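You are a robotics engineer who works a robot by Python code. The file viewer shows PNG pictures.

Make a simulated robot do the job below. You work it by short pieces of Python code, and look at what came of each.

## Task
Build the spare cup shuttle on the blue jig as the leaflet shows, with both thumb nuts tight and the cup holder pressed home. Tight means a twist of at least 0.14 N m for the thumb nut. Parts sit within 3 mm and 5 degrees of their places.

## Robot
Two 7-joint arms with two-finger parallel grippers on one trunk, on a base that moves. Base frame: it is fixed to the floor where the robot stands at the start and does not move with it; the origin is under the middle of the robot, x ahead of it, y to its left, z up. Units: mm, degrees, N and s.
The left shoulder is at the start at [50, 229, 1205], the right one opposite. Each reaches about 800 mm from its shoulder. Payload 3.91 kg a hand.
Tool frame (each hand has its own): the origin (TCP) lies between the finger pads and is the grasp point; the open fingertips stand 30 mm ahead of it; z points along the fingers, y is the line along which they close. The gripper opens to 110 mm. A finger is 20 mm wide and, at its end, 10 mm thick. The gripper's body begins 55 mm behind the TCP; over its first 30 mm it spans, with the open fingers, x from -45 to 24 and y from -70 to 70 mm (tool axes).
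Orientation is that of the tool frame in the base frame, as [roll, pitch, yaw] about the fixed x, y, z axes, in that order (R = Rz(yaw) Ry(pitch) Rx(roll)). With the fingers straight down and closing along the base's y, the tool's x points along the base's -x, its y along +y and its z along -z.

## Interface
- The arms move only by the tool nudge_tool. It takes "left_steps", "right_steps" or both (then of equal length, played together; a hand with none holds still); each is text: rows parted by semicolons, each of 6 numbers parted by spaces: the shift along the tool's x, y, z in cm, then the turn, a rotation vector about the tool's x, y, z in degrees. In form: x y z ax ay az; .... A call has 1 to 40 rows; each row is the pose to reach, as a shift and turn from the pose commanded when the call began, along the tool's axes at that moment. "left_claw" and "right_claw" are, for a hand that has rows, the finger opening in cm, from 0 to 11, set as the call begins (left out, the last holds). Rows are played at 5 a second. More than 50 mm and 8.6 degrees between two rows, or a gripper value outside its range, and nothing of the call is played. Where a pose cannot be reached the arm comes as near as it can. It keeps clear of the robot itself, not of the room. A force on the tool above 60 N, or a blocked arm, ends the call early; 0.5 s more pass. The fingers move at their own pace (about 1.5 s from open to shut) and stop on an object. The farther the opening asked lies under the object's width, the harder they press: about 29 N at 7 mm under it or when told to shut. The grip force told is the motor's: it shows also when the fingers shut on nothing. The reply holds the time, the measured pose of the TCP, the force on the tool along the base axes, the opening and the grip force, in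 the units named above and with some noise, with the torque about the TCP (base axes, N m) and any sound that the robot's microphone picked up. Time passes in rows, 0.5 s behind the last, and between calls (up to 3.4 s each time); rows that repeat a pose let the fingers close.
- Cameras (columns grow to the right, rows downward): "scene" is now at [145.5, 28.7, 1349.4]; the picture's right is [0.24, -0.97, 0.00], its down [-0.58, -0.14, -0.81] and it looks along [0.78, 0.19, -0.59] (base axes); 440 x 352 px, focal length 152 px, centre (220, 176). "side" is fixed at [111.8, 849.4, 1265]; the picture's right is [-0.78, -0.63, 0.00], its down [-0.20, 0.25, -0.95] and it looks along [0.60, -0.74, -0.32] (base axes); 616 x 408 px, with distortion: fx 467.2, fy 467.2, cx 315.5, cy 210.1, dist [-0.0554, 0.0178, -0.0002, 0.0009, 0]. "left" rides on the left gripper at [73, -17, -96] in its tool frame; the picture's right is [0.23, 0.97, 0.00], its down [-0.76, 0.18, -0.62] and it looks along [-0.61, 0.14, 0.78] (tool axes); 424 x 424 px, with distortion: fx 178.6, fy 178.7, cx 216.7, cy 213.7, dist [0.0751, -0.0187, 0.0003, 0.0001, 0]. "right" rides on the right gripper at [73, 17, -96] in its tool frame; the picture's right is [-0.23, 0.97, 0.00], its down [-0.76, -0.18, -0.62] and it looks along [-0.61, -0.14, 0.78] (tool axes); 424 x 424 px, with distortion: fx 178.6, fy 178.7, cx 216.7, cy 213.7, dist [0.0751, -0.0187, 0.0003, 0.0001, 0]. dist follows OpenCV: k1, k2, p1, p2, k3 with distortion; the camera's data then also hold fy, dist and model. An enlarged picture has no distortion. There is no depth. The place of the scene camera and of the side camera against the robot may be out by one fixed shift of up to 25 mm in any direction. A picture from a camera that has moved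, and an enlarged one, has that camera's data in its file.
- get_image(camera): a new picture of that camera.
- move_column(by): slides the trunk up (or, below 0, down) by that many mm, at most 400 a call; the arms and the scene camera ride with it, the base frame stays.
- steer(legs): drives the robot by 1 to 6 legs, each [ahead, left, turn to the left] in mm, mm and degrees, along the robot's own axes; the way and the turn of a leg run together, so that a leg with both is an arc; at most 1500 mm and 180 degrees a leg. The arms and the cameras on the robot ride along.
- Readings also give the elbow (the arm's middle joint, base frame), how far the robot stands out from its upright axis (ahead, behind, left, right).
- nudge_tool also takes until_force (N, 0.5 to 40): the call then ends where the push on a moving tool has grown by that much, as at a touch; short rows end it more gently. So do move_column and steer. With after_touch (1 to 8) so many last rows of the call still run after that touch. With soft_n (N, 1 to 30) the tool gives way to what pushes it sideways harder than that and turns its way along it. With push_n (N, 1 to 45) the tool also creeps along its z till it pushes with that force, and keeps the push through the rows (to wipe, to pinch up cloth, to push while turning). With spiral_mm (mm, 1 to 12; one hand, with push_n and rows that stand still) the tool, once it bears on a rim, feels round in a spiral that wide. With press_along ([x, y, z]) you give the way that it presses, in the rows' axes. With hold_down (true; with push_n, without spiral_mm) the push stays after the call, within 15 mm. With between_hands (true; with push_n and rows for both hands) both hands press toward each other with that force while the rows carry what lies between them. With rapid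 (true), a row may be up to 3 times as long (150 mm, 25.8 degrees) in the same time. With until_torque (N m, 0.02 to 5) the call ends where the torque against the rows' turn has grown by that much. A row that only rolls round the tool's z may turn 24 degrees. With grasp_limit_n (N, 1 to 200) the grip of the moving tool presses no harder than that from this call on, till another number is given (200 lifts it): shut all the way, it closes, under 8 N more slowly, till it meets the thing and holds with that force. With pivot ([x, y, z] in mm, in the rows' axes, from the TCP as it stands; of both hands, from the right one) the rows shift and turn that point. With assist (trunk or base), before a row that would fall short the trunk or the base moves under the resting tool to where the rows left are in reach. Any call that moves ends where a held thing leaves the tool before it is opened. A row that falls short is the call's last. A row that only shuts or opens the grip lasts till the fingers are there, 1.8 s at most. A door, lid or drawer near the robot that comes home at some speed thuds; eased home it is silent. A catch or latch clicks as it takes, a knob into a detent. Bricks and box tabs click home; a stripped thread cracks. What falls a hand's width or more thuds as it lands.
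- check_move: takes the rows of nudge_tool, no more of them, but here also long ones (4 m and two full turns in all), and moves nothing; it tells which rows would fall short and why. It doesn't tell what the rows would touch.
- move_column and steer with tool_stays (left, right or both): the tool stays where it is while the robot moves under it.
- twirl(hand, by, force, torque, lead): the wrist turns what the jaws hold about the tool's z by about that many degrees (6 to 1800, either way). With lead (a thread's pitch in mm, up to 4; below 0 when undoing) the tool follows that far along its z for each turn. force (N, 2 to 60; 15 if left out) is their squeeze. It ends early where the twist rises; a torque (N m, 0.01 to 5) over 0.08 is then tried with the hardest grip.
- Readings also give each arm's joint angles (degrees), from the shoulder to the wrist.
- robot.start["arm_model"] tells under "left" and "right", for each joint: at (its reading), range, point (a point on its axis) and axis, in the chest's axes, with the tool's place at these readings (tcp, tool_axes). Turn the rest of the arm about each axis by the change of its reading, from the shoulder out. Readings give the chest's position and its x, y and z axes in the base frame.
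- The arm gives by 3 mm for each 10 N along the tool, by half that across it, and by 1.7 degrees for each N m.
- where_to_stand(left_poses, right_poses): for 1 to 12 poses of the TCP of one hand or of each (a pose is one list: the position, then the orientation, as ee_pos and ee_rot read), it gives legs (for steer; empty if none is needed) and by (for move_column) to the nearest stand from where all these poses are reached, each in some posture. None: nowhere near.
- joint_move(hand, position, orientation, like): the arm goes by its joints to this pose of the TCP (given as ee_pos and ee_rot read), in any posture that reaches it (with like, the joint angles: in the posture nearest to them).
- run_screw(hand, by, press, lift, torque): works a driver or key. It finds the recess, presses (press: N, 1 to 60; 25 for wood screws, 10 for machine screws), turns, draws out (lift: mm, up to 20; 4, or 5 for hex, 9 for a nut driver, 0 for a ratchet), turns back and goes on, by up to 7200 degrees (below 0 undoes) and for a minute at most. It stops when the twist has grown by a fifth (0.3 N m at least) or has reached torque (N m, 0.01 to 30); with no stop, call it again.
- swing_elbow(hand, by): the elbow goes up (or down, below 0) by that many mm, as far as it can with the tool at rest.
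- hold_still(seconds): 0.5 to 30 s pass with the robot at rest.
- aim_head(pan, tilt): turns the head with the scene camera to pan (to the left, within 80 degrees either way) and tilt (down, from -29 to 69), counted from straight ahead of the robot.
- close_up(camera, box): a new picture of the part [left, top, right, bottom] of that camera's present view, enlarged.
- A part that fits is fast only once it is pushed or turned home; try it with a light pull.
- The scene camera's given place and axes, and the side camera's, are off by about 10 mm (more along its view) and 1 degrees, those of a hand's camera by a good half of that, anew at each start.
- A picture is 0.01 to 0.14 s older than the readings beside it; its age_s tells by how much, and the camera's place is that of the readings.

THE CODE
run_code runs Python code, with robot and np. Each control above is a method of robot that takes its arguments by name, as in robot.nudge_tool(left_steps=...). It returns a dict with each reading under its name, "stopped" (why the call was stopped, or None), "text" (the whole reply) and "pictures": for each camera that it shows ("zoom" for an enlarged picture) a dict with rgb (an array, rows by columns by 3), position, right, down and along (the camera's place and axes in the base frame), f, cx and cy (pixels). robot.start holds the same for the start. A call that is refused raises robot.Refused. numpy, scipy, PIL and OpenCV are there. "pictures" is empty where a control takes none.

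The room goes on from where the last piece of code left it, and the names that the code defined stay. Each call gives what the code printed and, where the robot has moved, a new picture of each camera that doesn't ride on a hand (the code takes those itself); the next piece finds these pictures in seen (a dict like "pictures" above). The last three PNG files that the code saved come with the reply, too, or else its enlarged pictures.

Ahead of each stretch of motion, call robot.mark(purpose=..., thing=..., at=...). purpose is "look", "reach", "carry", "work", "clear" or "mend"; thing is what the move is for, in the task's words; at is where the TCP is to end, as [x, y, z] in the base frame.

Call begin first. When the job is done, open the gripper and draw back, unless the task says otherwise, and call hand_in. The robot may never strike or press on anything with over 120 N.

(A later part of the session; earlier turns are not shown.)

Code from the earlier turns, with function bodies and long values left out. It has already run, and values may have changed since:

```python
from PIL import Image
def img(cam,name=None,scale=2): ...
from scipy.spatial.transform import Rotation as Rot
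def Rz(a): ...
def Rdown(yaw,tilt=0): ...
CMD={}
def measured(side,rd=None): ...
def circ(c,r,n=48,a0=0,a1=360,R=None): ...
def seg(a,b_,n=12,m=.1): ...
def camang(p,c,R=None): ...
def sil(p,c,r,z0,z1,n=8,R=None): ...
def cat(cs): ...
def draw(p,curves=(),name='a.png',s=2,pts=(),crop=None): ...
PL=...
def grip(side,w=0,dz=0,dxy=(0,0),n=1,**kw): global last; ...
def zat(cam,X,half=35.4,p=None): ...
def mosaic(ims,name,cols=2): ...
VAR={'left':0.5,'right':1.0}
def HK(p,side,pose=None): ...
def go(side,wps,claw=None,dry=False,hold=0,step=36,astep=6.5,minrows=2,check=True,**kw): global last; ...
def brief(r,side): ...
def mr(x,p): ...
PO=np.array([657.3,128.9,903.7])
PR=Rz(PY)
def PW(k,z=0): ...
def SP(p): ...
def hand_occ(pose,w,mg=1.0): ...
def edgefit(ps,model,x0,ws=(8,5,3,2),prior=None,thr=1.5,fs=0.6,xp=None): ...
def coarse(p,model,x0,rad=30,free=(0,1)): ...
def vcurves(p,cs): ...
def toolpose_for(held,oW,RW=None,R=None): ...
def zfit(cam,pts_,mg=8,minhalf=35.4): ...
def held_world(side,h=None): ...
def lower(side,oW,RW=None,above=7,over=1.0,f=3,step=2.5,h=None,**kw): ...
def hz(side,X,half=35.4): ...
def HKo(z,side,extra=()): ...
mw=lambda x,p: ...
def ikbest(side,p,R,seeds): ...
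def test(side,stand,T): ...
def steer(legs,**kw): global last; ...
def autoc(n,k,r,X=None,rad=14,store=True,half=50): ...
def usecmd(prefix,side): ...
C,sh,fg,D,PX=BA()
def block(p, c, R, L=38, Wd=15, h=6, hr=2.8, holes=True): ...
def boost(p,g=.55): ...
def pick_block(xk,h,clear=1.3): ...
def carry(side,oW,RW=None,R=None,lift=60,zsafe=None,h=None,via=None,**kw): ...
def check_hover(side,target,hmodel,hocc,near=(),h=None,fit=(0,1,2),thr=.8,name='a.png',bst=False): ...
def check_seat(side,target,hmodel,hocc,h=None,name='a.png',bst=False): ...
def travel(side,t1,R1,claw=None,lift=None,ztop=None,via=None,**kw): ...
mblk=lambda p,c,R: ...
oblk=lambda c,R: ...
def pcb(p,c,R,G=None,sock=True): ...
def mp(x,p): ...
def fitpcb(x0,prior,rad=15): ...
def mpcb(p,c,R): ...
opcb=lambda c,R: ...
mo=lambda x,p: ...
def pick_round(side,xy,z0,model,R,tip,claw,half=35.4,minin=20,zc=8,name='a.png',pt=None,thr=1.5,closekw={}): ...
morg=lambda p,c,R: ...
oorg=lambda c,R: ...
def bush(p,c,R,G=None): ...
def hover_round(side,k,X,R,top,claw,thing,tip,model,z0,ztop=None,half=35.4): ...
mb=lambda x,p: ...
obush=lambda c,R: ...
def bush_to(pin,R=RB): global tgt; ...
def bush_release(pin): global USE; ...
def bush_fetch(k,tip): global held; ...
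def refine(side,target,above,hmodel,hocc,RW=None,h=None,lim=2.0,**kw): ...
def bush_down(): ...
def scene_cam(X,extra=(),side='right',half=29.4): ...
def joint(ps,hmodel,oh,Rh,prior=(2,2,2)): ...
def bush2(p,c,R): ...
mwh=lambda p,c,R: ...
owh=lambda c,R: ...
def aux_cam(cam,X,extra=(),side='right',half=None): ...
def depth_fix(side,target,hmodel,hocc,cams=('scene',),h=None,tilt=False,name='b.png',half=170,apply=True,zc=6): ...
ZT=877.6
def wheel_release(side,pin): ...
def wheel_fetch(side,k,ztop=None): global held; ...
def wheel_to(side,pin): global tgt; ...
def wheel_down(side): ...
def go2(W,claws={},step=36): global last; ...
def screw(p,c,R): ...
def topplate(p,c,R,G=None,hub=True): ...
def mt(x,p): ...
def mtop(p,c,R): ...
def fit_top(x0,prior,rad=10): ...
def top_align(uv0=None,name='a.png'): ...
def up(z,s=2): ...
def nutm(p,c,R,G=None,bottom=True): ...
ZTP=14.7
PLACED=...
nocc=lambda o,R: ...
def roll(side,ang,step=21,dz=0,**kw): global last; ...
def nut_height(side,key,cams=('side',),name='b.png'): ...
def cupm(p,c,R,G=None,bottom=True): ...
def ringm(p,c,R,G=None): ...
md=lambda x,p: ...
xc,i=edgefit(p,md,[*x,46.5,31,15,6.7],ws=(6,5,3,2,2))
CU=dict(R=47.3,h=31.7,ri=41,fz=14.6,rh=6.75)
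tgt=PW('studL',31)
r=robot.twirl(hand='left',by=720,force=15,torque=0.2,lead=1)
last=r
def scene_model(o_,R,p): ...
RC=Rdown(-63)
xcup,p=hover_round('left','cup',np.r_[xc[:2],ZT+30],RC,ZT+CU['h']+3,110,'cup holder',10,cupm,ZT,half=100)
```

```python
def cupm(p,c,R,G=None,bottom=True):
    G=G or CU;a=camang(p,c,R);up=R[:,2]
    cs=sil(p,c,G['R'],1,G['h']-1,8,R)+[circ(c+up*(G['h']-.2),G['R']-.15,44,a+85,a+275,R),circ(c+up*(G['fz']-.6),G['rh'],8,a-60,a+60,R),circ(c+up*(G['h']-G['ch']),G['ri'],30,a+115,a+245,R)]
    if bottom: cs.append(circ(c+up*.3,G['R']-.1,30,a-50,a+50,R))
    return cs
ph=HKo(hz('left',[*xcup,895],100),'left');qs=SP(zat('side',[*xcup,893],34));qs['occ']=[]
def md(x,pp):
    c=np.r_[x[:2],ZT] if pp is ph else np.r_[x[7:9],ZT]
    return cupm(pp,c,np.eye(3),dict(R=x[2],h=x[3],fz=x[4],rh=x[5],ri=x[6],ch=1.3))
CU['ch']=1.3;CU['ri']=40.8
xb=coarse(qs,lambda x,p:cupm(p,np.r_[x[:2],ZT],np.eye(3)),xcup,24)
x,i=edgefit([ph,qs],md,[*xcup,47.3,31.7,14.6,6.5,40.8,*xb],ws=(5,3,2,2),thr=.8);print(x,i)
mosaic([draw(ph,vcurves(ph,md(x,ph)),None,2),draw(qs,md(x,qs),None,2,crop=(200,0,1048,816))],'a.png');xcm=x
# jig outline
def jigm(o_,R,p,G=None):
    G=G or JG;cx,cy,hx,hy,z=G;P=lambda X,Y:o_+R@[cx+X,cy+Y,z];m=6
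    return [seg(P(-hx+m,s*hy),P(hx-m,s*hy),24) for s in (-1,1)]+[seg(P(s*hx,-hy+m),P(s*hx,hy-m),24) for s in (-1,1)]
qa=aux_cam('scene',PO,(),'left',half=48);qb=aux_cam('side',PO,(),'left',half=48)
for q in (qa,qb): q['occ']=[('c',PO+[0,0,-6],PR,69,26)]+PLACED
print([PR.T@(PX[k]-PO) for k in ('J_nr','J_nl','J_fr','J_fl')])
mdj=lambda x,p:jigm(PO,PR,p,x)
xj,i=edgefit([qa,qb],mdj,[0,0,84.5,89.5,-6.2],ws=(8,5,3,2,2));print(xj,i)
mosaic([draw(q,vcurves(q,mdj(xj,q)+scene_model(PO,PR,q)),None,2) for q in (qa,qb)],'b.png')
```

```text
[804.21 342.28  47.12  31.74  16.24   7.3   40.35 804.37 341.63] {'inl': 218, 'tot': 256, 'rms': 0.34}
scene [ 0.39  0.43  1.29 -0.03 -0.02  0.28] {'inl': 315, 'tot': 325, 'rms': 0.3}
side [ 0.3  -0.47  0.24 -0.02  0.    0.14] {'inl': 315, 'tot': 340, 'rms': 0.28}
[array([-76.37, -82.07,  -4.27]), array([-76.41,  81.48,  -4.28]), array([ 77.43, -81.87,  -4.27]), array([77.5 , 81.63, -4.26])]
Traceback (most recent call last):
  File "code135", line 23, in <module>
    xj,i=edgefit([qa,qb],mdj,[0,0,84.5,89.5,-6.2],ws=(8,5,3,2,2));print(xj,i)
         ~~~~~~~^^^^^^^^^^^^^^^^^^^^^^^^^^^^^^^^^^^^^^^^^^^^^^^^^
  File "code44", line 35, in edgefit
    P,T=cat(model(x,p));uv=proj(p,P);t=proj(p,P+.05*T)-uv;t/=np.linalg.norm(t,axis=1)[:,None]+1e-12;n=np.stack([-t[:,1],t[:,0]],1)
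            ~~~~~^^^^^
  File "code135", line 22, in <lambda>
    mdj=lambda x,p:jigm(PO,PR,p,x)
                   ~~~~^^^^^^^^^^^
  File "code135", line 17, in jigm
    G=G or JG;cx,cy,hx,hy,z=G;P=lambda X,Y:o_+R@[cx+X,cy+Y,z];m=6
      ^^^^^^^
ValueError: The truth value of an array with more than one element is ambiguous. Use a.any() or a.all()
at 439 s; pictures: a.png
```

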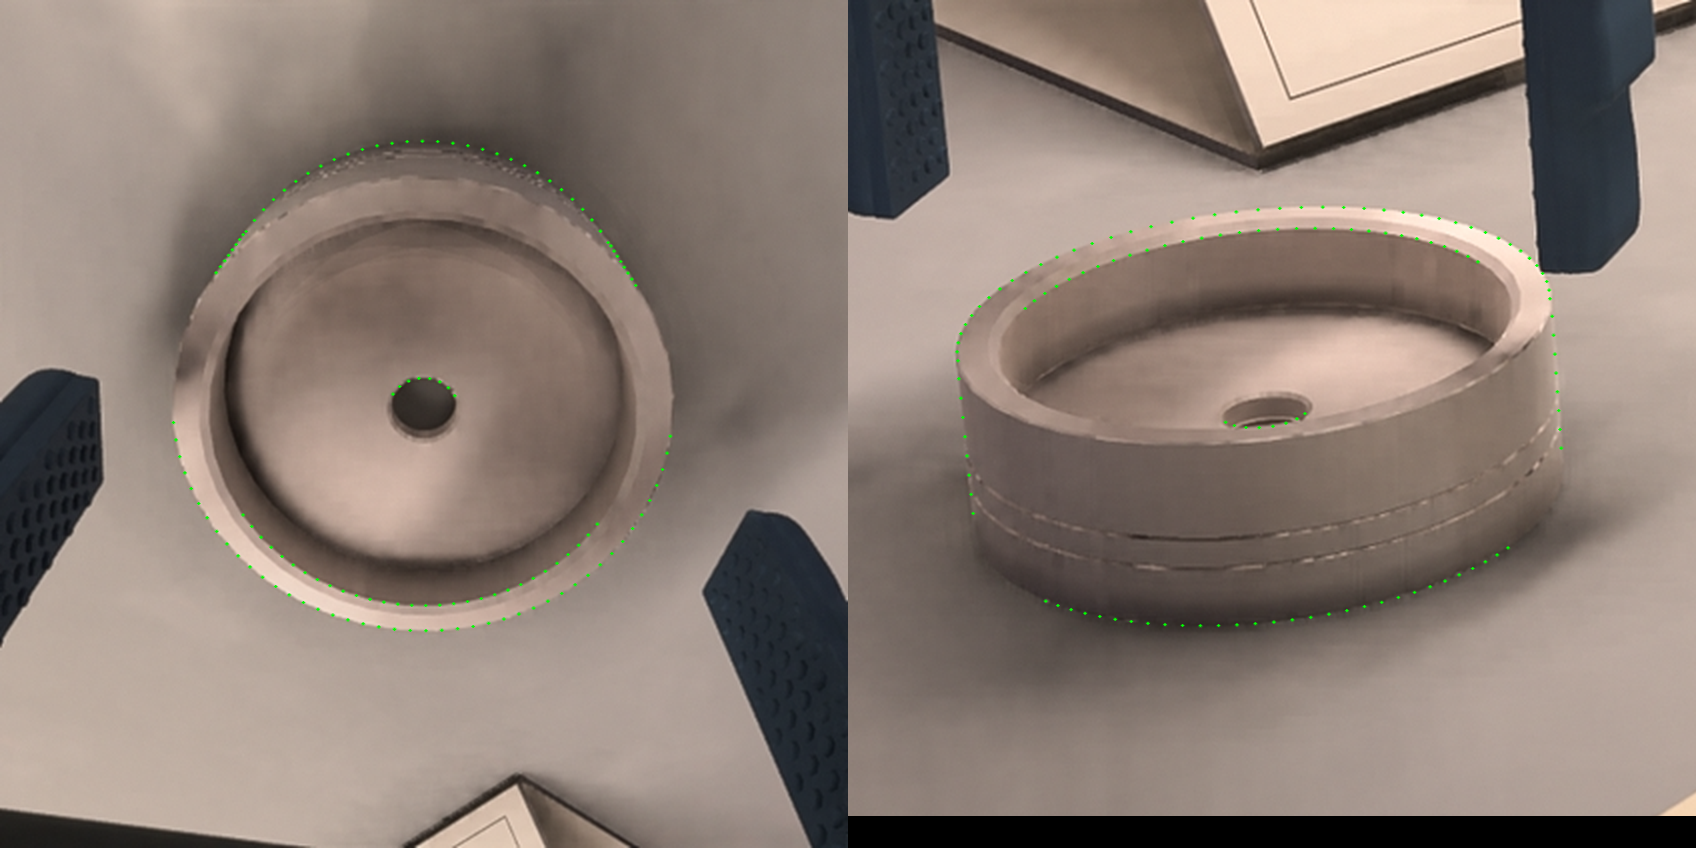

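```python
CU=dict(R=47.12,h=31.74,fz=16.24,rh=7.3,ri=40.35,ch=1.3);xcup=xcm[:2]
def jigm(o_,R,p,G=None):
    cx,cy,hx,hy,z,yw=JG if G is None else G;R=R@Rz(yw);P=lambda X,Y:o_+R@[cx+X,cy+Y,z];m=6
    d=R.T@(np.array(p['position'])-o_);cs=[]
    for s in (-1,1):
        cs.append(seg(P(-hx+m,s*hy),P(hx-m,s*hy),24));cs.append(seg(P(s*hx,-hy+m),P(s*hx,hy-m),24))
    return cs
xj,i=edgefit([qa,qb],mdj,[0,0,84.5,89.5,-6.2,0],ws=(8,5,3,2,2));print(xj,i)
mosaic([draw(q,vcurves(q,mdj(xj,q)+scene_model(PO,PR,q)),None,2) for q in (qa,qb)],'b.png')
```

```text
[-0.29  0.39 84.07 89.54 -6.74 -0.2 ] {'inl': 152, 'tot': 154, 'rms': 0.42}
at 439 s; pictures: none, as the robot has not moved
```

View /workdir/runs/start0/b.png

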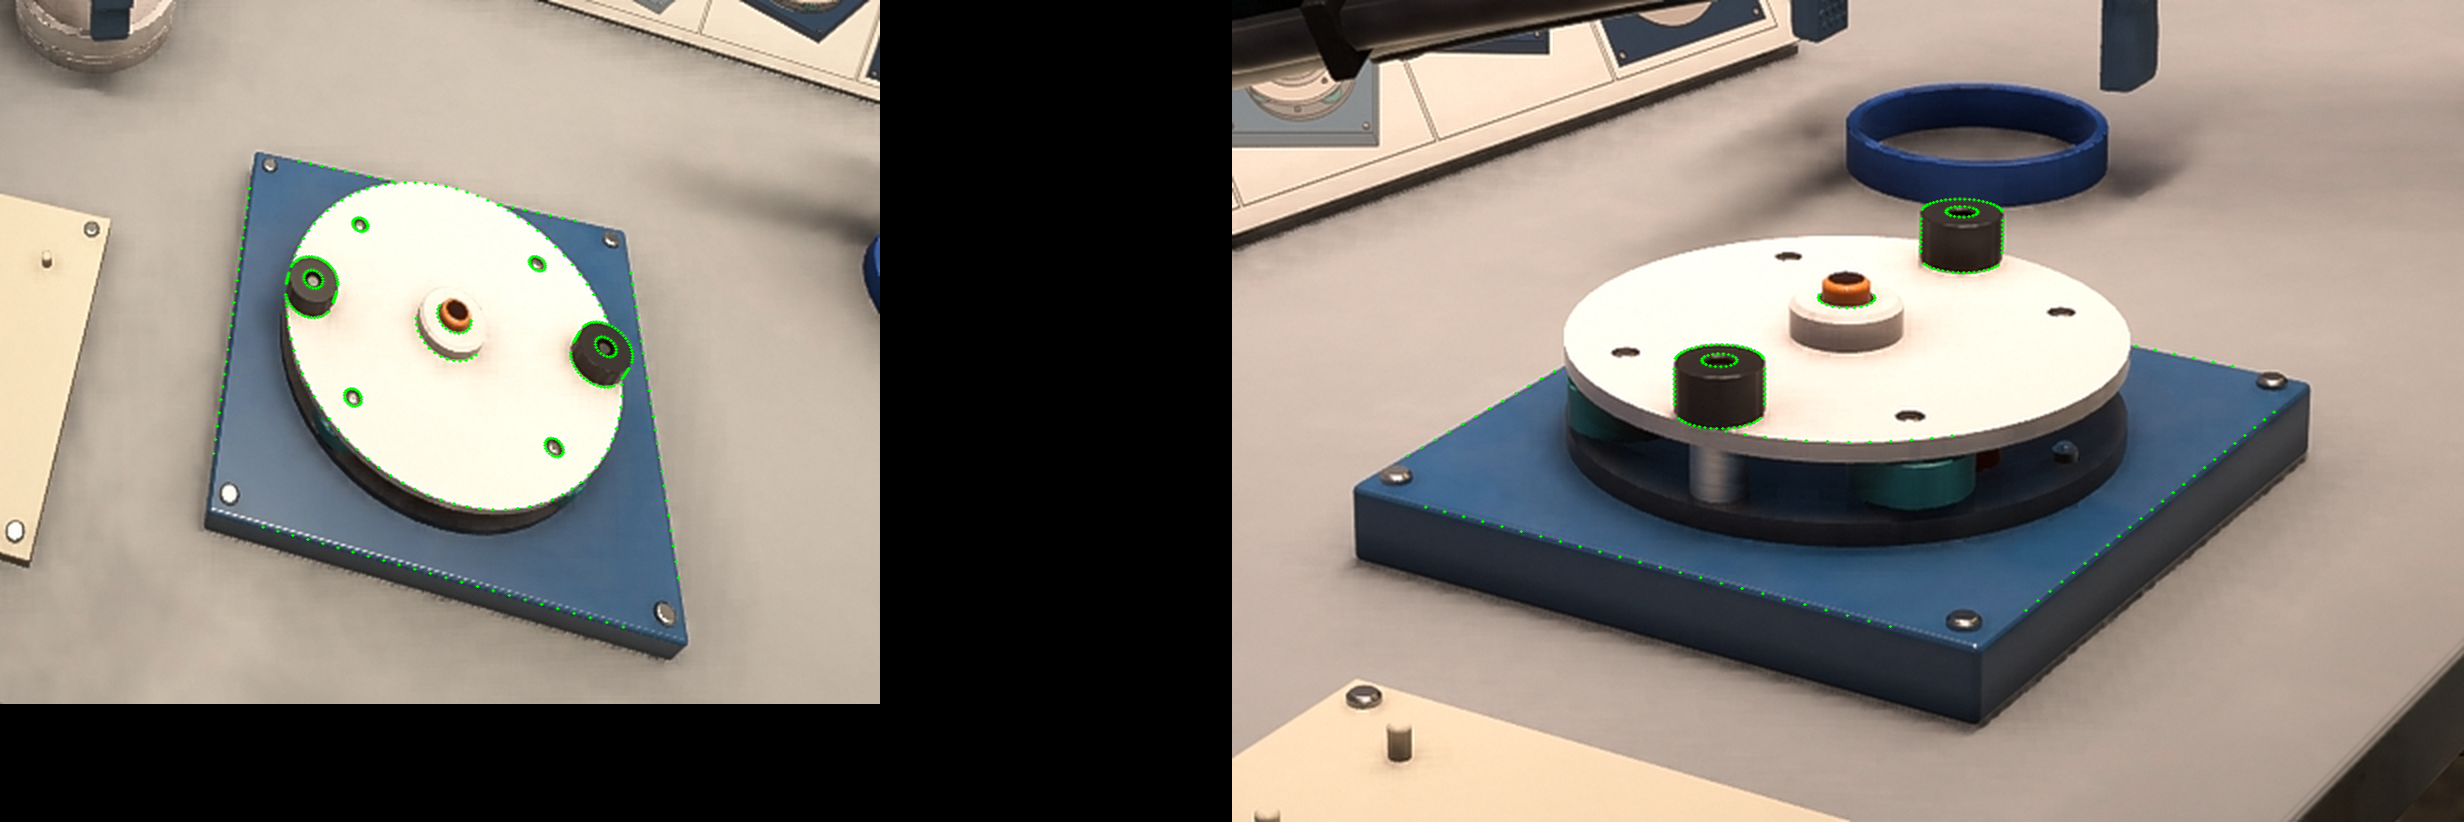

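```python
JG=xj
held=pick_round('left',xcup,ZT,cupm,RC,10,None,half=130,thr=.8,zc=20,minin=50);print(held)
```

```text
t 440.9  | ee_pos=[803.6, 341.7, 919.6] ee_rot=[179.8, 0.0, 117.3] ft_force=[0.1, 0.1, 0.7] wrist_torque=[-0.01, 0.01, -0.03] width=109.7 gripper_force=0.1 joint angles=[70.4, 16.6, -73.4, 61.5, 68.5, -90.1, -27.7]
   reading-cmd [-1.1 -0.4  0.2]
[804.28 342.8 ] {'inl': 111, 'tot': 128, 'rms': 0.28} [ 0.38  0.76 41.68]
t 441.8  | ee_pos=[803.7, 341.8, 919.4] ee_rot=[179.9, 0.0, 117.3] ft_force=[0.3, -0.4, 1.2] wrist_torque=[-0.01, -0.05, -0.01] width=93.7 gripper_force=29.0 joint angles=[70.4, 16.6, -73.4, 61.5, 68.4, -90.1, -27.8]
[804.48 342.63] {'inl': 91, 'tot': 122, 'rms': 0.38} [ 0.13  0.11 41.68]
{'o': array([ 0.13,  0.11, 41.68]), 'R': array([[-0.46,  0.89, -0.  ],
       [ 0.89,  0.46,  0.  ],
       [ 0.  ,  0.  , -1.  ]])}
at 442 s; pictures: scene, side, a.png
```

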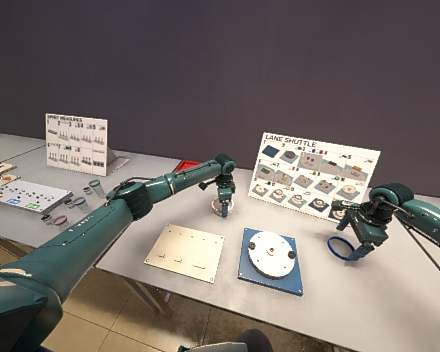

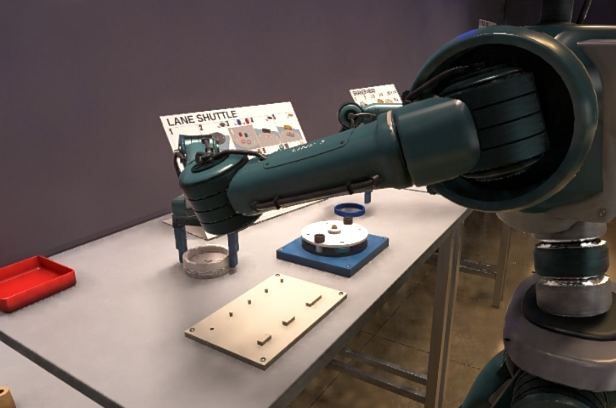

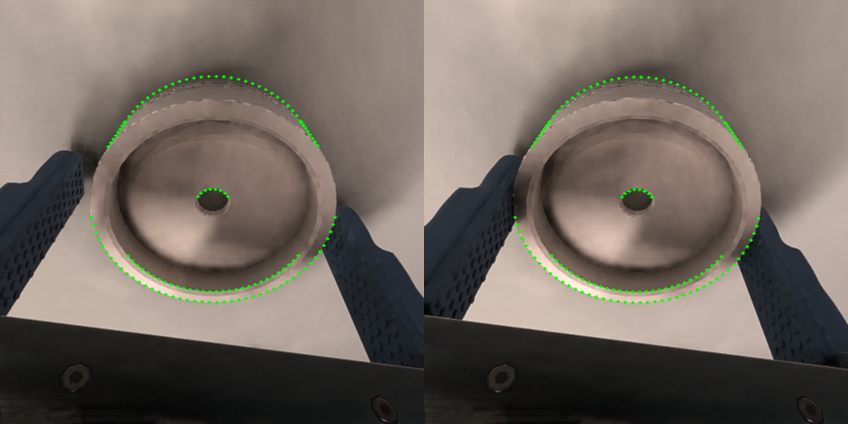

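```python
tgt=PO+[0,0,19.8]
robot.mark(purpose='carry',thing='cup holder',at=toolpose_for(held,tgt,R=RC)[0].round().tolist())
carry('left',tgt+[0,0,22],R=RC,hold=2,zsafe=PO[2]+58)
cocc=lambda o,R:[('c',o,R,47.6,32)]
pa,pb=check_hover('left',tgt,cupm,cocc,fit=(0,1))
print(last['left_elbow'])
```

```text
t 444.8  | ee_pos=[657.2, 129.1, 987.8] ee_rot=[179.8, 0.0, 117.4] ft_force=[0.0, -0.1, -1.0] wrist_torque=[0.03, -0.04, 0.03] width=93.7 gripper_force=28.8 joint angles=[74.3, 0.3, -78.6, 87.2, 73.4, -100.2, 14.0]
   reading-cmd [ 0.1 -0.   0.2]
localize: shift [-0.76  0.34 -0.6 ] rot [ 0.08 -0.   -0.35] {'inl': 192, 'tot': 230, 'rms': 0.37}
held refit [-0.21  0.25 -0.  ] {'inl': 110, 'tot': 122, 'rms': 0.6}
held rel target [-0.74  0.77 21.55] rot [ 0.11 -0.05 -7.27]
[566.8, 411.3, 1131.7]
at 445 s; pictures: scene, side, a.png
```

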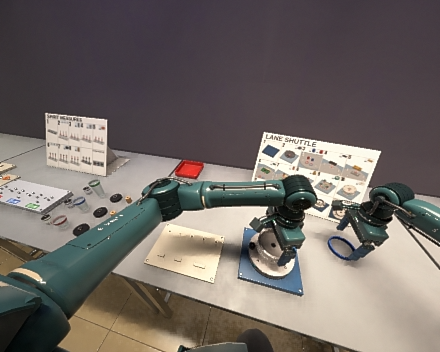

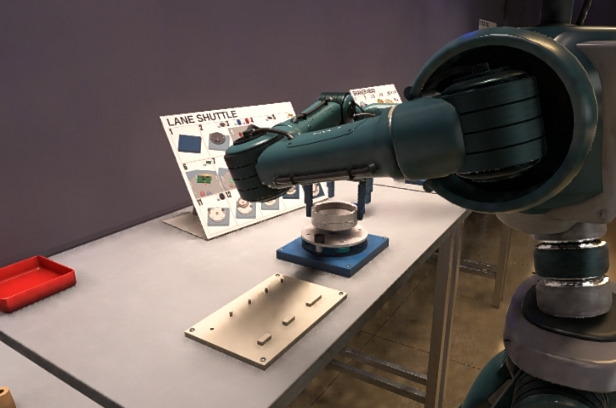

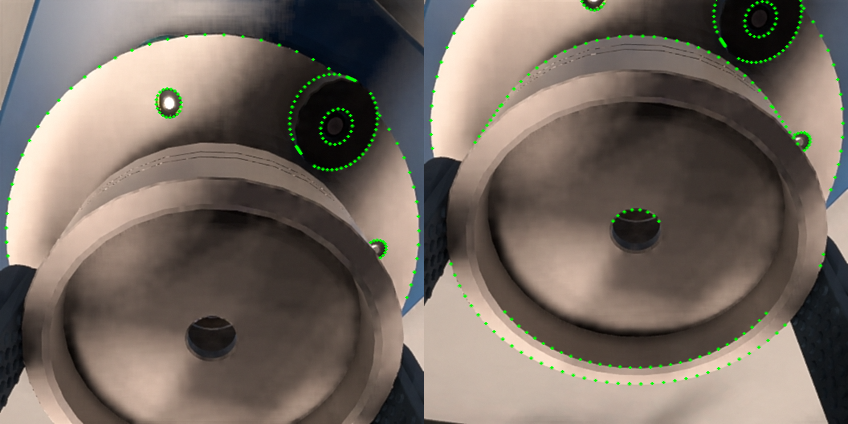

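```python
def depth_fix2(side,target,hmodel,hocc,cams=('scene','side'),h=None,tilt=True,name='b.png',apply=True,zc=12,s=2):
    h=h or held;oh,Rh=held_world(side,h)
    qs=[aux_cam(c,oh+[0,0,zc],hocc(oh,Rh),side) for c in cams]
    for q in qs: q['occ']=hand_occ(CMD[side],last[side+'_width'],1)+[o for o in PLACED[-2:]]+list(OCC2)
    p=HKo(zfit(side,cat(hmodel(HK(img(side),side),oh,Rh))[0],mg=8),side,OCC2)
    P_=lambda x:(oh+x[:3],Rot.from_rotvec(np.radians([x[3],x[4],0])).as_matrix()@Rh)
    md=lambda x,p:hmodel(p,*P_(x));tp_=1.5 if tilt else .01
    x,i=edgefit([p]+qs,md,np.zeros(5),ws=(4,3,2,2),prior=[2,2,2,tp_,tp_],thr=.8);o2,R2=P_(x);print('depth fix',x.round(2),i)
    if apply: tp,tR=CMD[side];h['o']=tR.T@(o2-tp);h['R']=tR.T@R2
    print('held rel target',PR.T@(o2-target),'axis deg',np.degrees(PR.T@R2[:,2])[:2])
    mosaic([draw(p,vcurves(p,md(x,p)),None,2)]+[draw(q,vcurves(q,md(x,q)),None,2,crop=((q['rgb'].shape[1]*2-848)//2,0,(q['rgb'].shape[1]*2+848)//2,816)) for q in qs],name,3)
    return o2,R2
OCC2=[]
depth_fix2('left',tgt,cupm,cocc,apply=False);
```

```text
scene [ 0.75  0.23  0.8  -0.02 -0.01  0.32] {'inl': 157, 'tot': 171, 'rms': 0.3}
side [ 0.58 -0.67  0.05  0.04  0.    0.08] {'inl': 175, 'tot': 195, 'rms': 0.3}
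depth fix [ 0.01  0.22  0.24 -0.2   0.07] {'inl': 269, 'tot': 290, 'rms': 0.37}
held rel target [-0.7   0.99 21.79] axis deg [0.03 0.09]
at 445 s; pictures: none, as the robot has not moved
```

View /workdir/runs/start0/b.png

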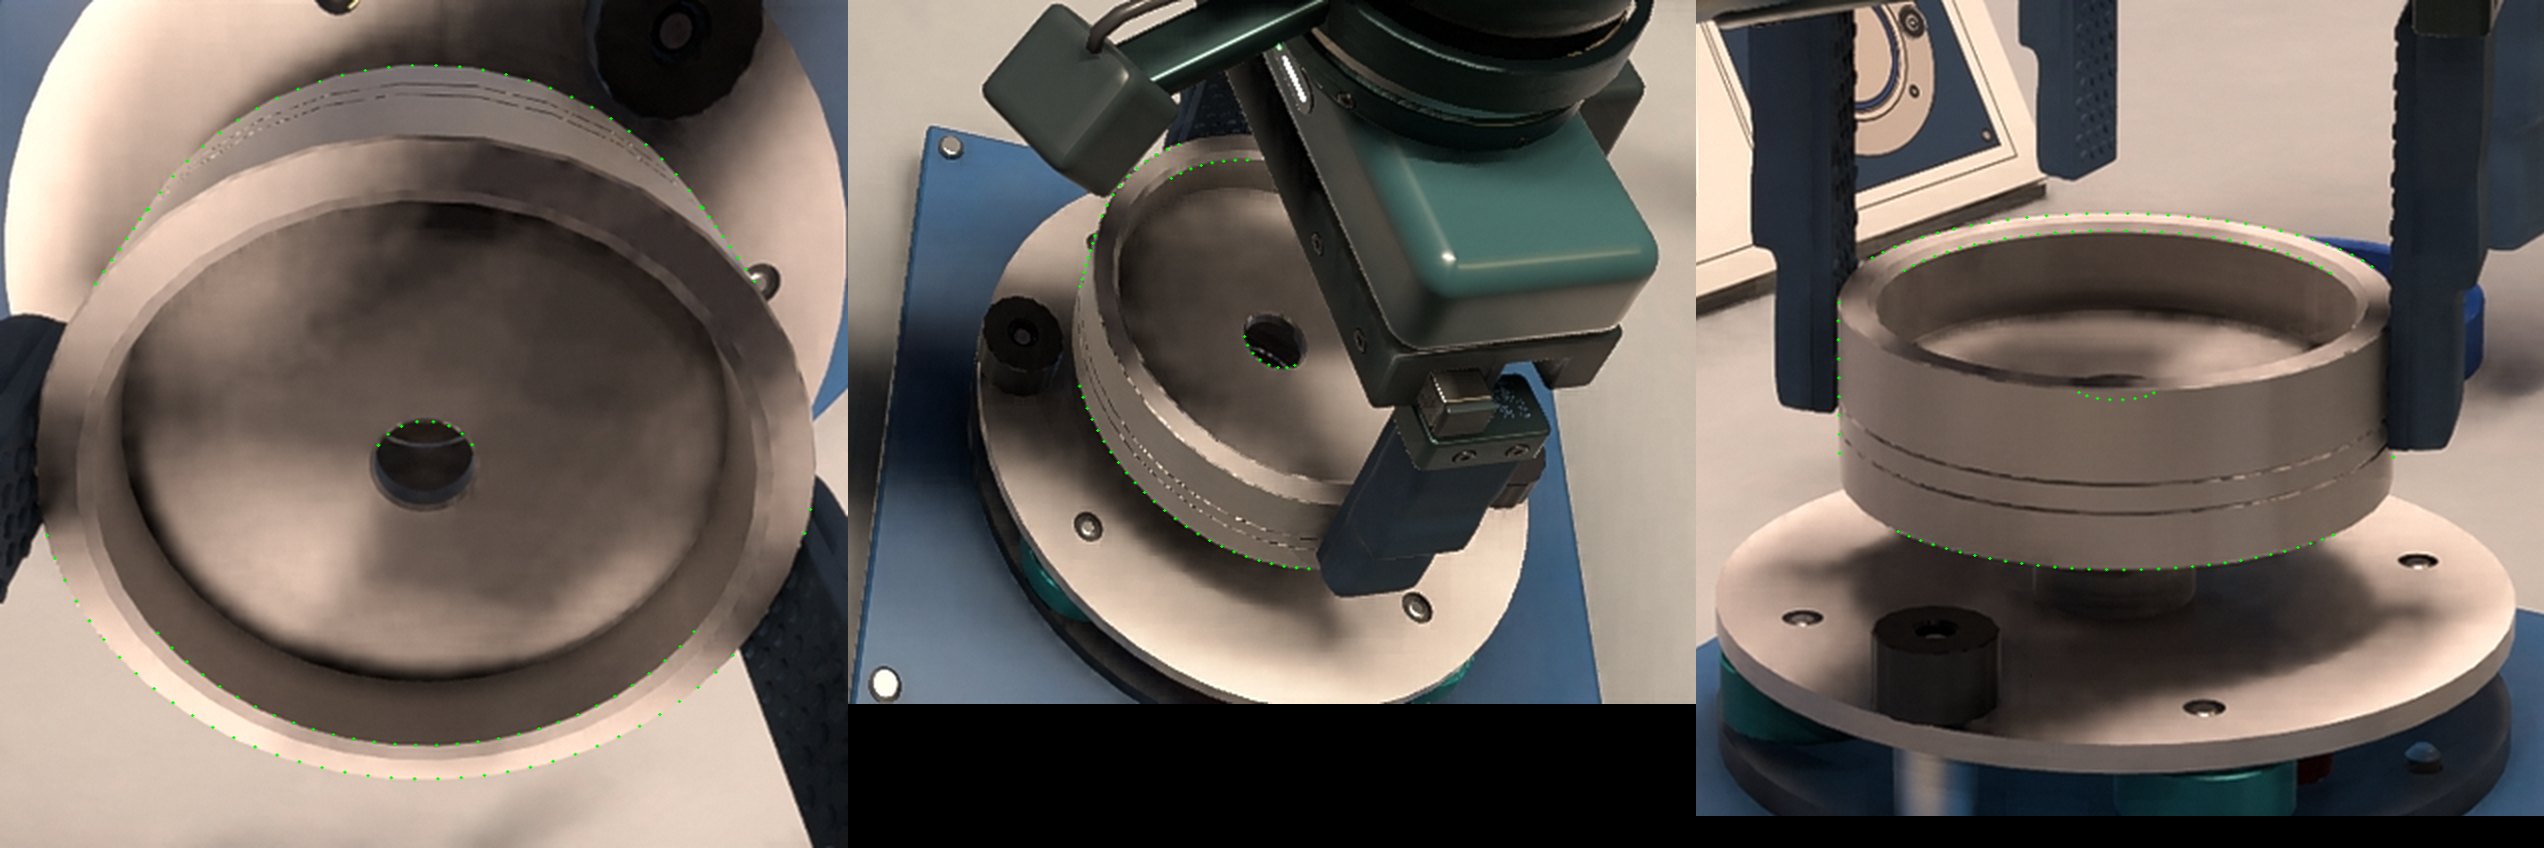

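```python
r=lower('left',tgt+PR@[-0.1,0.0,0],above=16,over=1.0,f=8,step=3)
oh,Rh=check_seat('left',tgt,cupm,cocc)
depth_fix2('left',tgt,cupm,cocc,apply=False);
```

```text
t 447.3 STOP: stopped in row 10 (left hand): the force on the tool changed by as much as was asked; the commanded pose now lies on the row's line, as far along as the tool got | ee_pos=[656.1, 128.3, 971.1] ee_rot=[179.8, -0.1, 117.3] ft_force=[0.8, -0.6, -1.1] wrist_torque=[-0.01, 0.03, -0.02] width=93.7 gripper_force=28.0 joint angles=[72.8, 0.3, -79.8, 86.5, 71.9, -98.7, 13.4]
localize: shift [ 0.15  0.03 -0.8 ] rot [ 0.04 -0.03  0.04] {'inl': 204, 'tot': 246, 'rms': 0.44}
held rel target [-0.1   0.01  4.58] rot [ 0.15 -0.08 -7.22]
scene [ 0.99  0.06  0.57 -0.03  0.    0.24] {'inl': 136, 'tot': 160, 'rms': 0.29}
side [ 0.67 -0.64  0.13  0.01  0.01  0.01] {'inl': 144, 'tot': 171, 'rms': 0.3}
depth fix [-0.03  0.21  0.3  -0.05  0.17] {'inl': 268, 'tot': 281, 'rms': 0.37}
held rel target [-0.1   0.23  4.88] axis deg [ 0.07 -0.11]
at 447 s; pictures: scene, side, a.png
```

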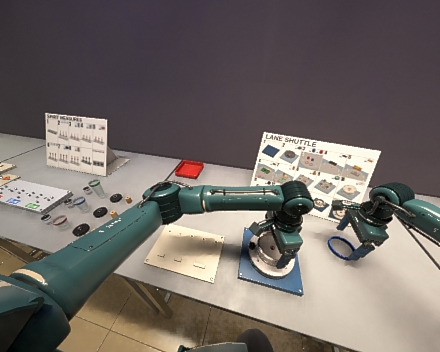

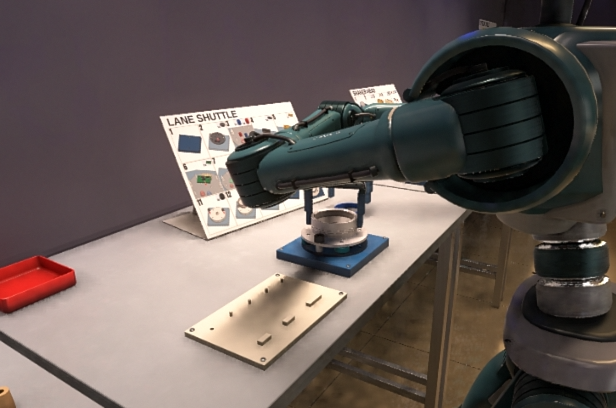

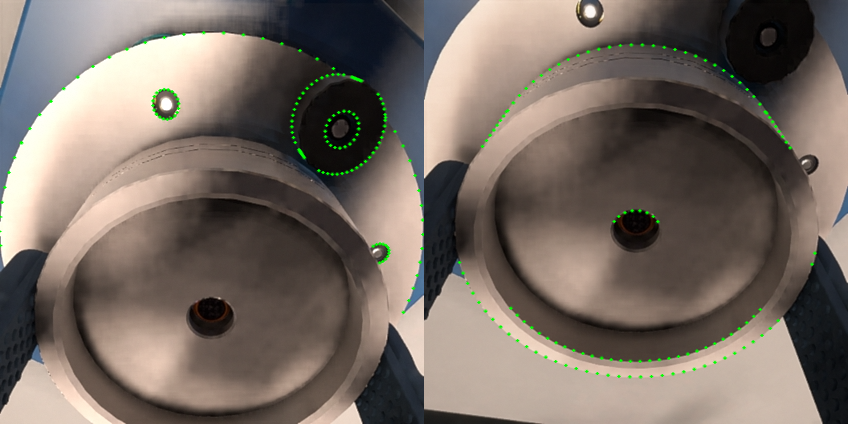

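```python
robot.mark(purpose='work',thing='cup holder',at=toolpose_for(held,tgt,R=RC)[0].round().tolist())
p0,R0=CMD['left'];r=go('left',[(p0-[0,0,18],R0)],step=2.5,until_force=38)
oh,Rh=held_world('left');print(oh-tgt)
oh,Rh=check_seat('left',tgt,cupm,cocc)
depth_fix2('left',tgt,cupm,cocc,apply=False);
```

```text
t 449.6  | ee_pos=[657.7, 126.9, 966.1] ee_rot=[179.9, 0.3, 117.3] ft_force=[-1.3, 4.4, 23.4] wrist_torque=[0.14, 0.11, 0.06] width=93.7 gripper_force=29.0 joint angles=[72.1, 0.2, -80.1, 86.1, 71.2, -98.0, 13.2]
    heard: snap
   reading-cmd [ 0.4 -1.1 13.5]
[ -0.    -0.28 -10.87]
localize: shift [-0.35  0.32 -0.12] rot [ 0.01 -0.02  0.07] {'inl': 75, 'tot': 310, 'rms': 0.49}
held rel target [ -0.33   0.09 -10.99] rot [ 0.07 -0.14 -7.02]
scene [ 0.83  0.09  0.57 -0.01  0.    0.2 ] {'inl': 126, 'tot': 159, 'rms': 0.31}
side [ 0.63 -0.62  0.09  0.06  0.01 -0.03] {'inl': 134, 'tot': 172, 'rms': 0.3}
depth fix [-0.2   0.38  0.65  0.44  0.6 ] {'inl': 176, 'tot': 284, 'rms': 0.45}
held rel target [ -0.48   0.49 -10.33] axis deg [ 0.39 -0.57]
at 450 s; pictures: scene, side, a.png
```

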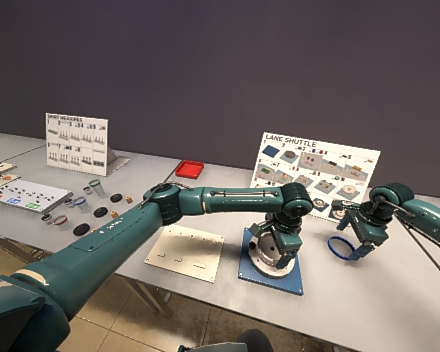

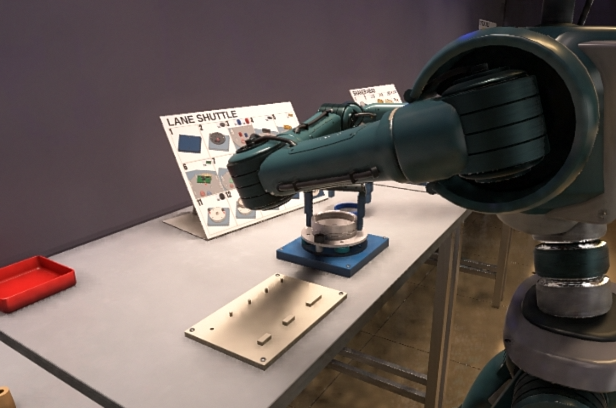

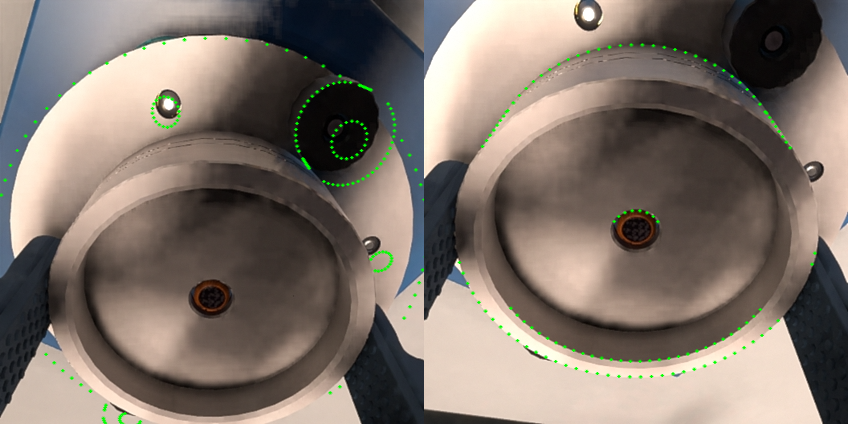

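```python
zcmd=p0[2]-18
CMD['left']=measured('left');VAR['left']=.6
oh,Rh=check_seat('left',tgt,cupm,cocc)
depth_fix2('left',tgt,cupm,cocc,apply=False);print(CMD['left'][0][2]-zcmd)
im=np.array(Image.open('b.png'));Image.fromarray(im[:,1696:]).save('c.png')
```

```text
localize: shift [-0.39  1.16 -0.48] rot [ 0.13  0.   -0.39] {'inl': 208, 'tot': 238, 'rms': 0.43}
held rel target [-0.04 -0.07 -0.39] rot [-0.03 -0.23 -7.17]
scene [ 0.83  0.09  0.57 -0.02  0.01  0.21] {'inl': 132, 'tot': 162, 'rms': 0.3}
side [ 0.64 -0.62  0.09  0.05  0.01 -0.02] {'inl': 134, 'tot': 158, 'rms': 0.3}
depth fix [-0.08  0.28  0.36 -0.06  0.25] {'inl': 258, 'tot': 281, 'rms': 0.42}
held rel target [-0.08  0.22 -0.03] axis deg [0.03 0.08]
13.030820435360397
at 450 s; pictures: a.png, c.png
```

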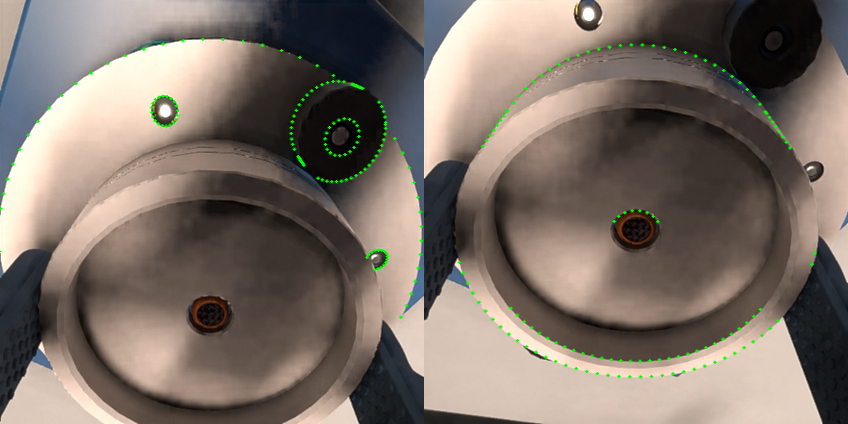

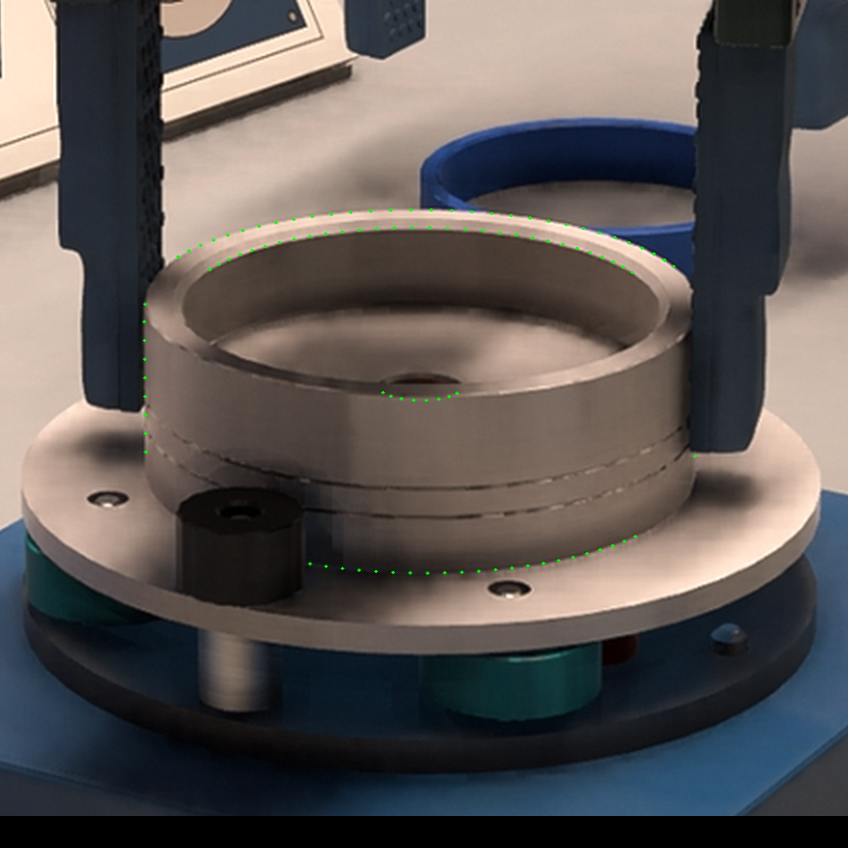

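```python
def up(side,dz,n=3,hold=3,**kw):
    global last
    R0=CMD[side][1];v=R0.T@[0,0,dz/10]
    txt=';'.join('%.4f %.4f %.4f 0 0 0'%tuple(v*min(1,(k+1)/n)) for k in range(n+hold))
    r=robot.nudge_tool(**{side+'_steps':txt},**kw);last=r;brief(r,side);print('mean',r.get(side+'_mean force'));return r
r=up('left',7.5)
```

```text
t 450.9  | ee_pos=[657.8, 126.9, 966.0] ee_rot=[179.8, 0.2, 117.3] ft_force=[-2.6, 4.7, 7.9] wrist_torque=[0.08, -0.01, 0.04] width=93.7 gripper_force=28.2 joint angles=[72.2, 0.2, -80.1, 86.3, 71.2, -98.2, 13.3]
mean [-1.9, 3.73, 8.14]
at 451 s; pictures: scene, side
```

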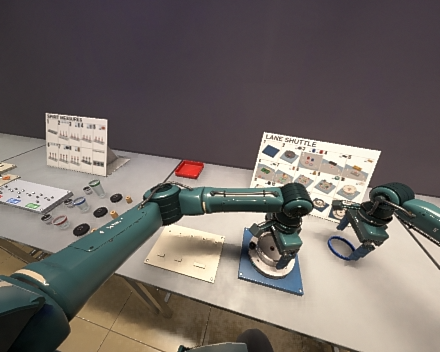

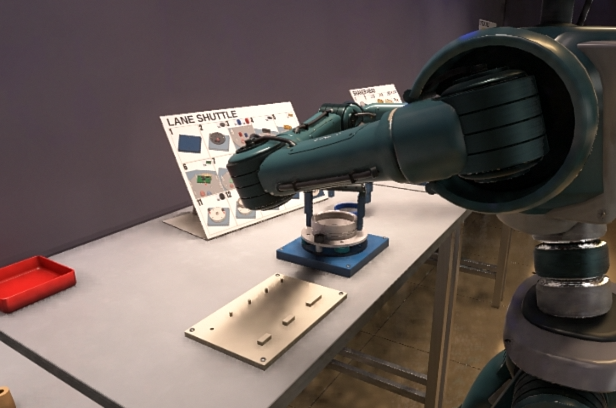

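```python
R0=CMD['left'][1];v=R0.T@np.array([-.25,.5,6.2])/10
r=robot.nudge_tool(left_steps=';'.join('%.4f %.4f %.4f 0 0 0'%tuple(v*min(1,(k+1)/3)) for k in range(6)));last=r;brief(r,'left');print(r['left_mean force'])
CMD['left']=measured('left');VAR['left']=.6
oh,Rh=check_seat('left',tgt,cupm,cocc)
depth_fix2('left',tgt,cupm,cocc,apply=False)
im2=np.array(Image.open('b.png'));mosaic([im[:,1696:],im2[:,1696:]],'c.png')
```

```text
t 452.2  | ee_pos=[658.0, 127.0, 966.3] ee_rot=[179.9, 0.1, 117.2] ft_force=[-0.6, -1.6, -5.7] wrist_torque=[0.04, -0.06, -0.03] width=93.7 gripper_force=28.4 joint angles=[72.2, 0.3, -80.0, 86.4, 71.3, -98.3, 13.3]
[0.15, -0.22, -5.58]
localize: shift [-0.08  0.8  -0.76] rot [ 0.13 -0.14 -0.19] {'inl': 208, 'tot': 241, 'rms': 0.41}
held rel target [ 0.05 -0.05 -0.52] rot [ 0.1  -0.18 -7.1 ]
scene [ 1.05  0.24  1.   -0.02  0.02  0.17] {'inl': 132, 'tot': 158, 'rms': 0.28}
side [ 0.88 -0.75  0.2   0.04  0.14 -0.09] {'inl': 139, 'tot': 158, 'rms': 0.31}
depth fix [-0.14  0.27  0.47 -0.27  0.26] {'inl': 258, 'tot': 280, 'rms': 0.41}
held rel target [-0.06  0.24 -0.06] axis deg [0.1  0.15]
at 452 s; pictures: scene, side, a.png, c.png
```

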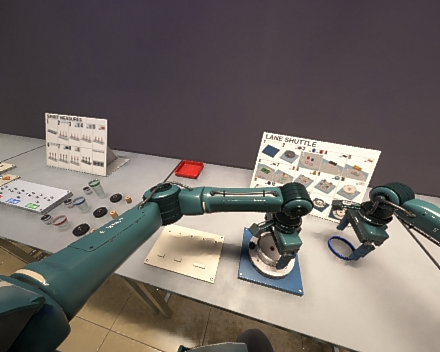

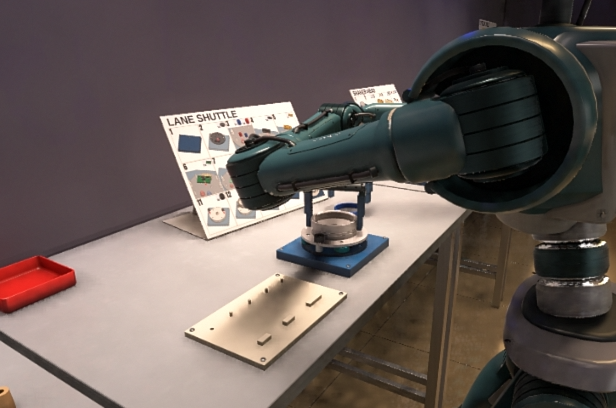

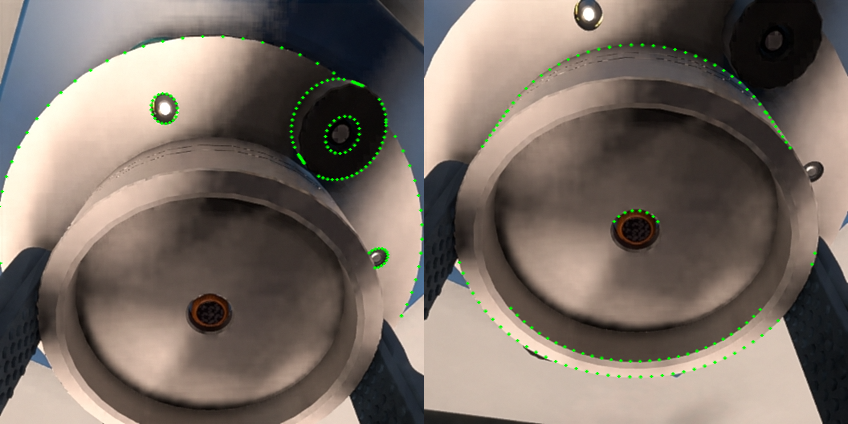

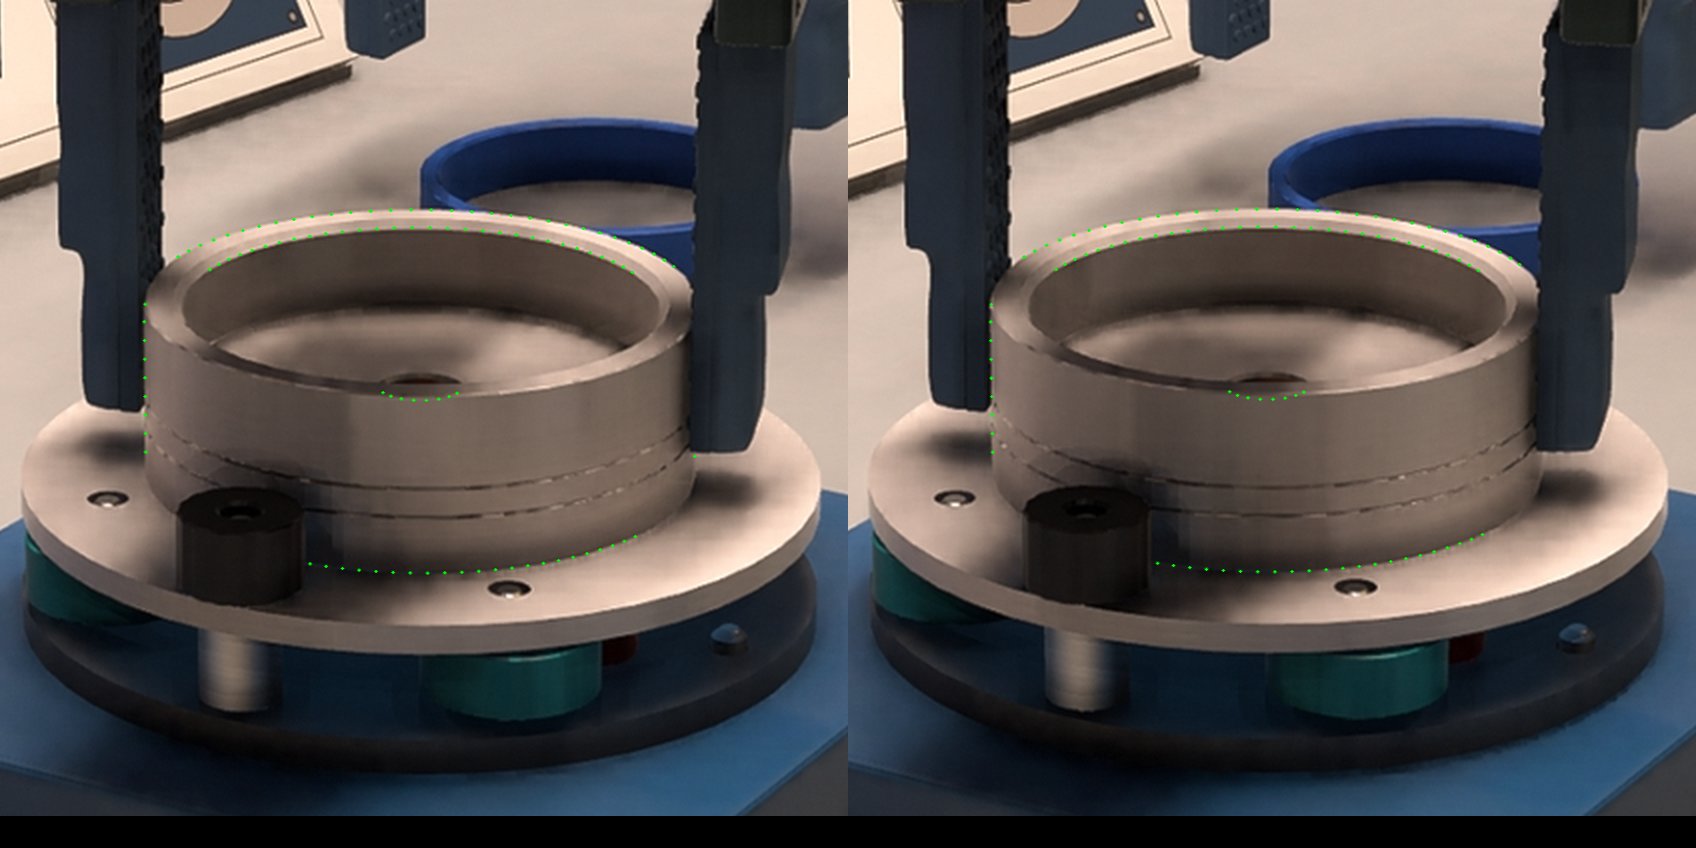

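```python
robot.mark(purpose='clear',thing='cup holder',at=[700,420,1030])
grip('left',110,dz=-2.3,n=2)
CMD['left']=measured('left');p0,R0=CMD['left']
go('left',[(p0+[0,0,60],R0,25),(np.array([700,420,1030.]),Rdown(-45))])
PLACED=[PLACED[-2],PLACED[-1],('c',PO+[0,0,19.8],PR,46.5,31.2)]
CUPO=PO+[0,0,19.8]
def scene_model(o_,R,p):
    c=o_+R[:,2]*ZTP;cs=topplate(p,c,R,hub=False)
    for k in ('studL','studR'): cs+=nutm(p,o_+R@[*PL[k],19.8],R)
    return cs
qa=aux_cam('scene',PO+[0,0,30],(),'left',half=40);qb=aux_cam('side',PO+[0,0,30],(),'left',half=40)
for q in (qa,qb): q['occ']=PLACED[:2]
md=lambda x,p:cupm(p,CUPO+x[:3],Rot.from_rotvec(np.radians([x[3],x[4],0])).as_matrix())
x,i=edgefit([qa,qb],md,np.zeros(5),ws=(4,3,2,2),prior=[2,2,2,2,2],thr=.8);print('cup',x,i)
mosaic([draw(q,(),None,2) for q in (qa,qb)],'b.png')
```

```text
t 452.9  | ee_pos=[657.7, 128.4, 967.2] ee_rot=[179.9, 0.1, 117.2] ft_force=[-0.4, 0.4, -0.3] wrist_torque=[-0.02, 0.02, 0.01] width=109.8 gripper_force=0.0 joint angles=[72.1, 0.4, -80.0, 86.5, 71.2, -98.2, 13.2]
t 455.6  | ee_pos=[699.8, 420.7, 1028.8] ee_rot=[-179.8, 0.2, 134.9] ft_force=[0.5, -1.2, 0.1] wrist_torque=[0.02, 0.02, 0.02] width=109.8 gripper_force=0.0 joint angles=[79.8, 43.5, -75.1, 97.9, 83.9, -98.5, 0.7]
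   reading-cmd [-0.1  1.3 -2.3]
scene [ 0.79  0.25  1.01 -0.03 -0.04  0.16] {'inl': 219, 'tot': 245, 'rms': 0.28}
side [ 0.51 -0.28  0.28  0.06  0.01 -0.02] {'inl': 173, 'tot': 194, 'rms': 0.29}
cup [ 0.19 -0.23 -0.34 -0.06  0.05] {'inl': 231, 'tot': 248, 'rms': 0.33}
at 456 s; pictures: scene, side
```

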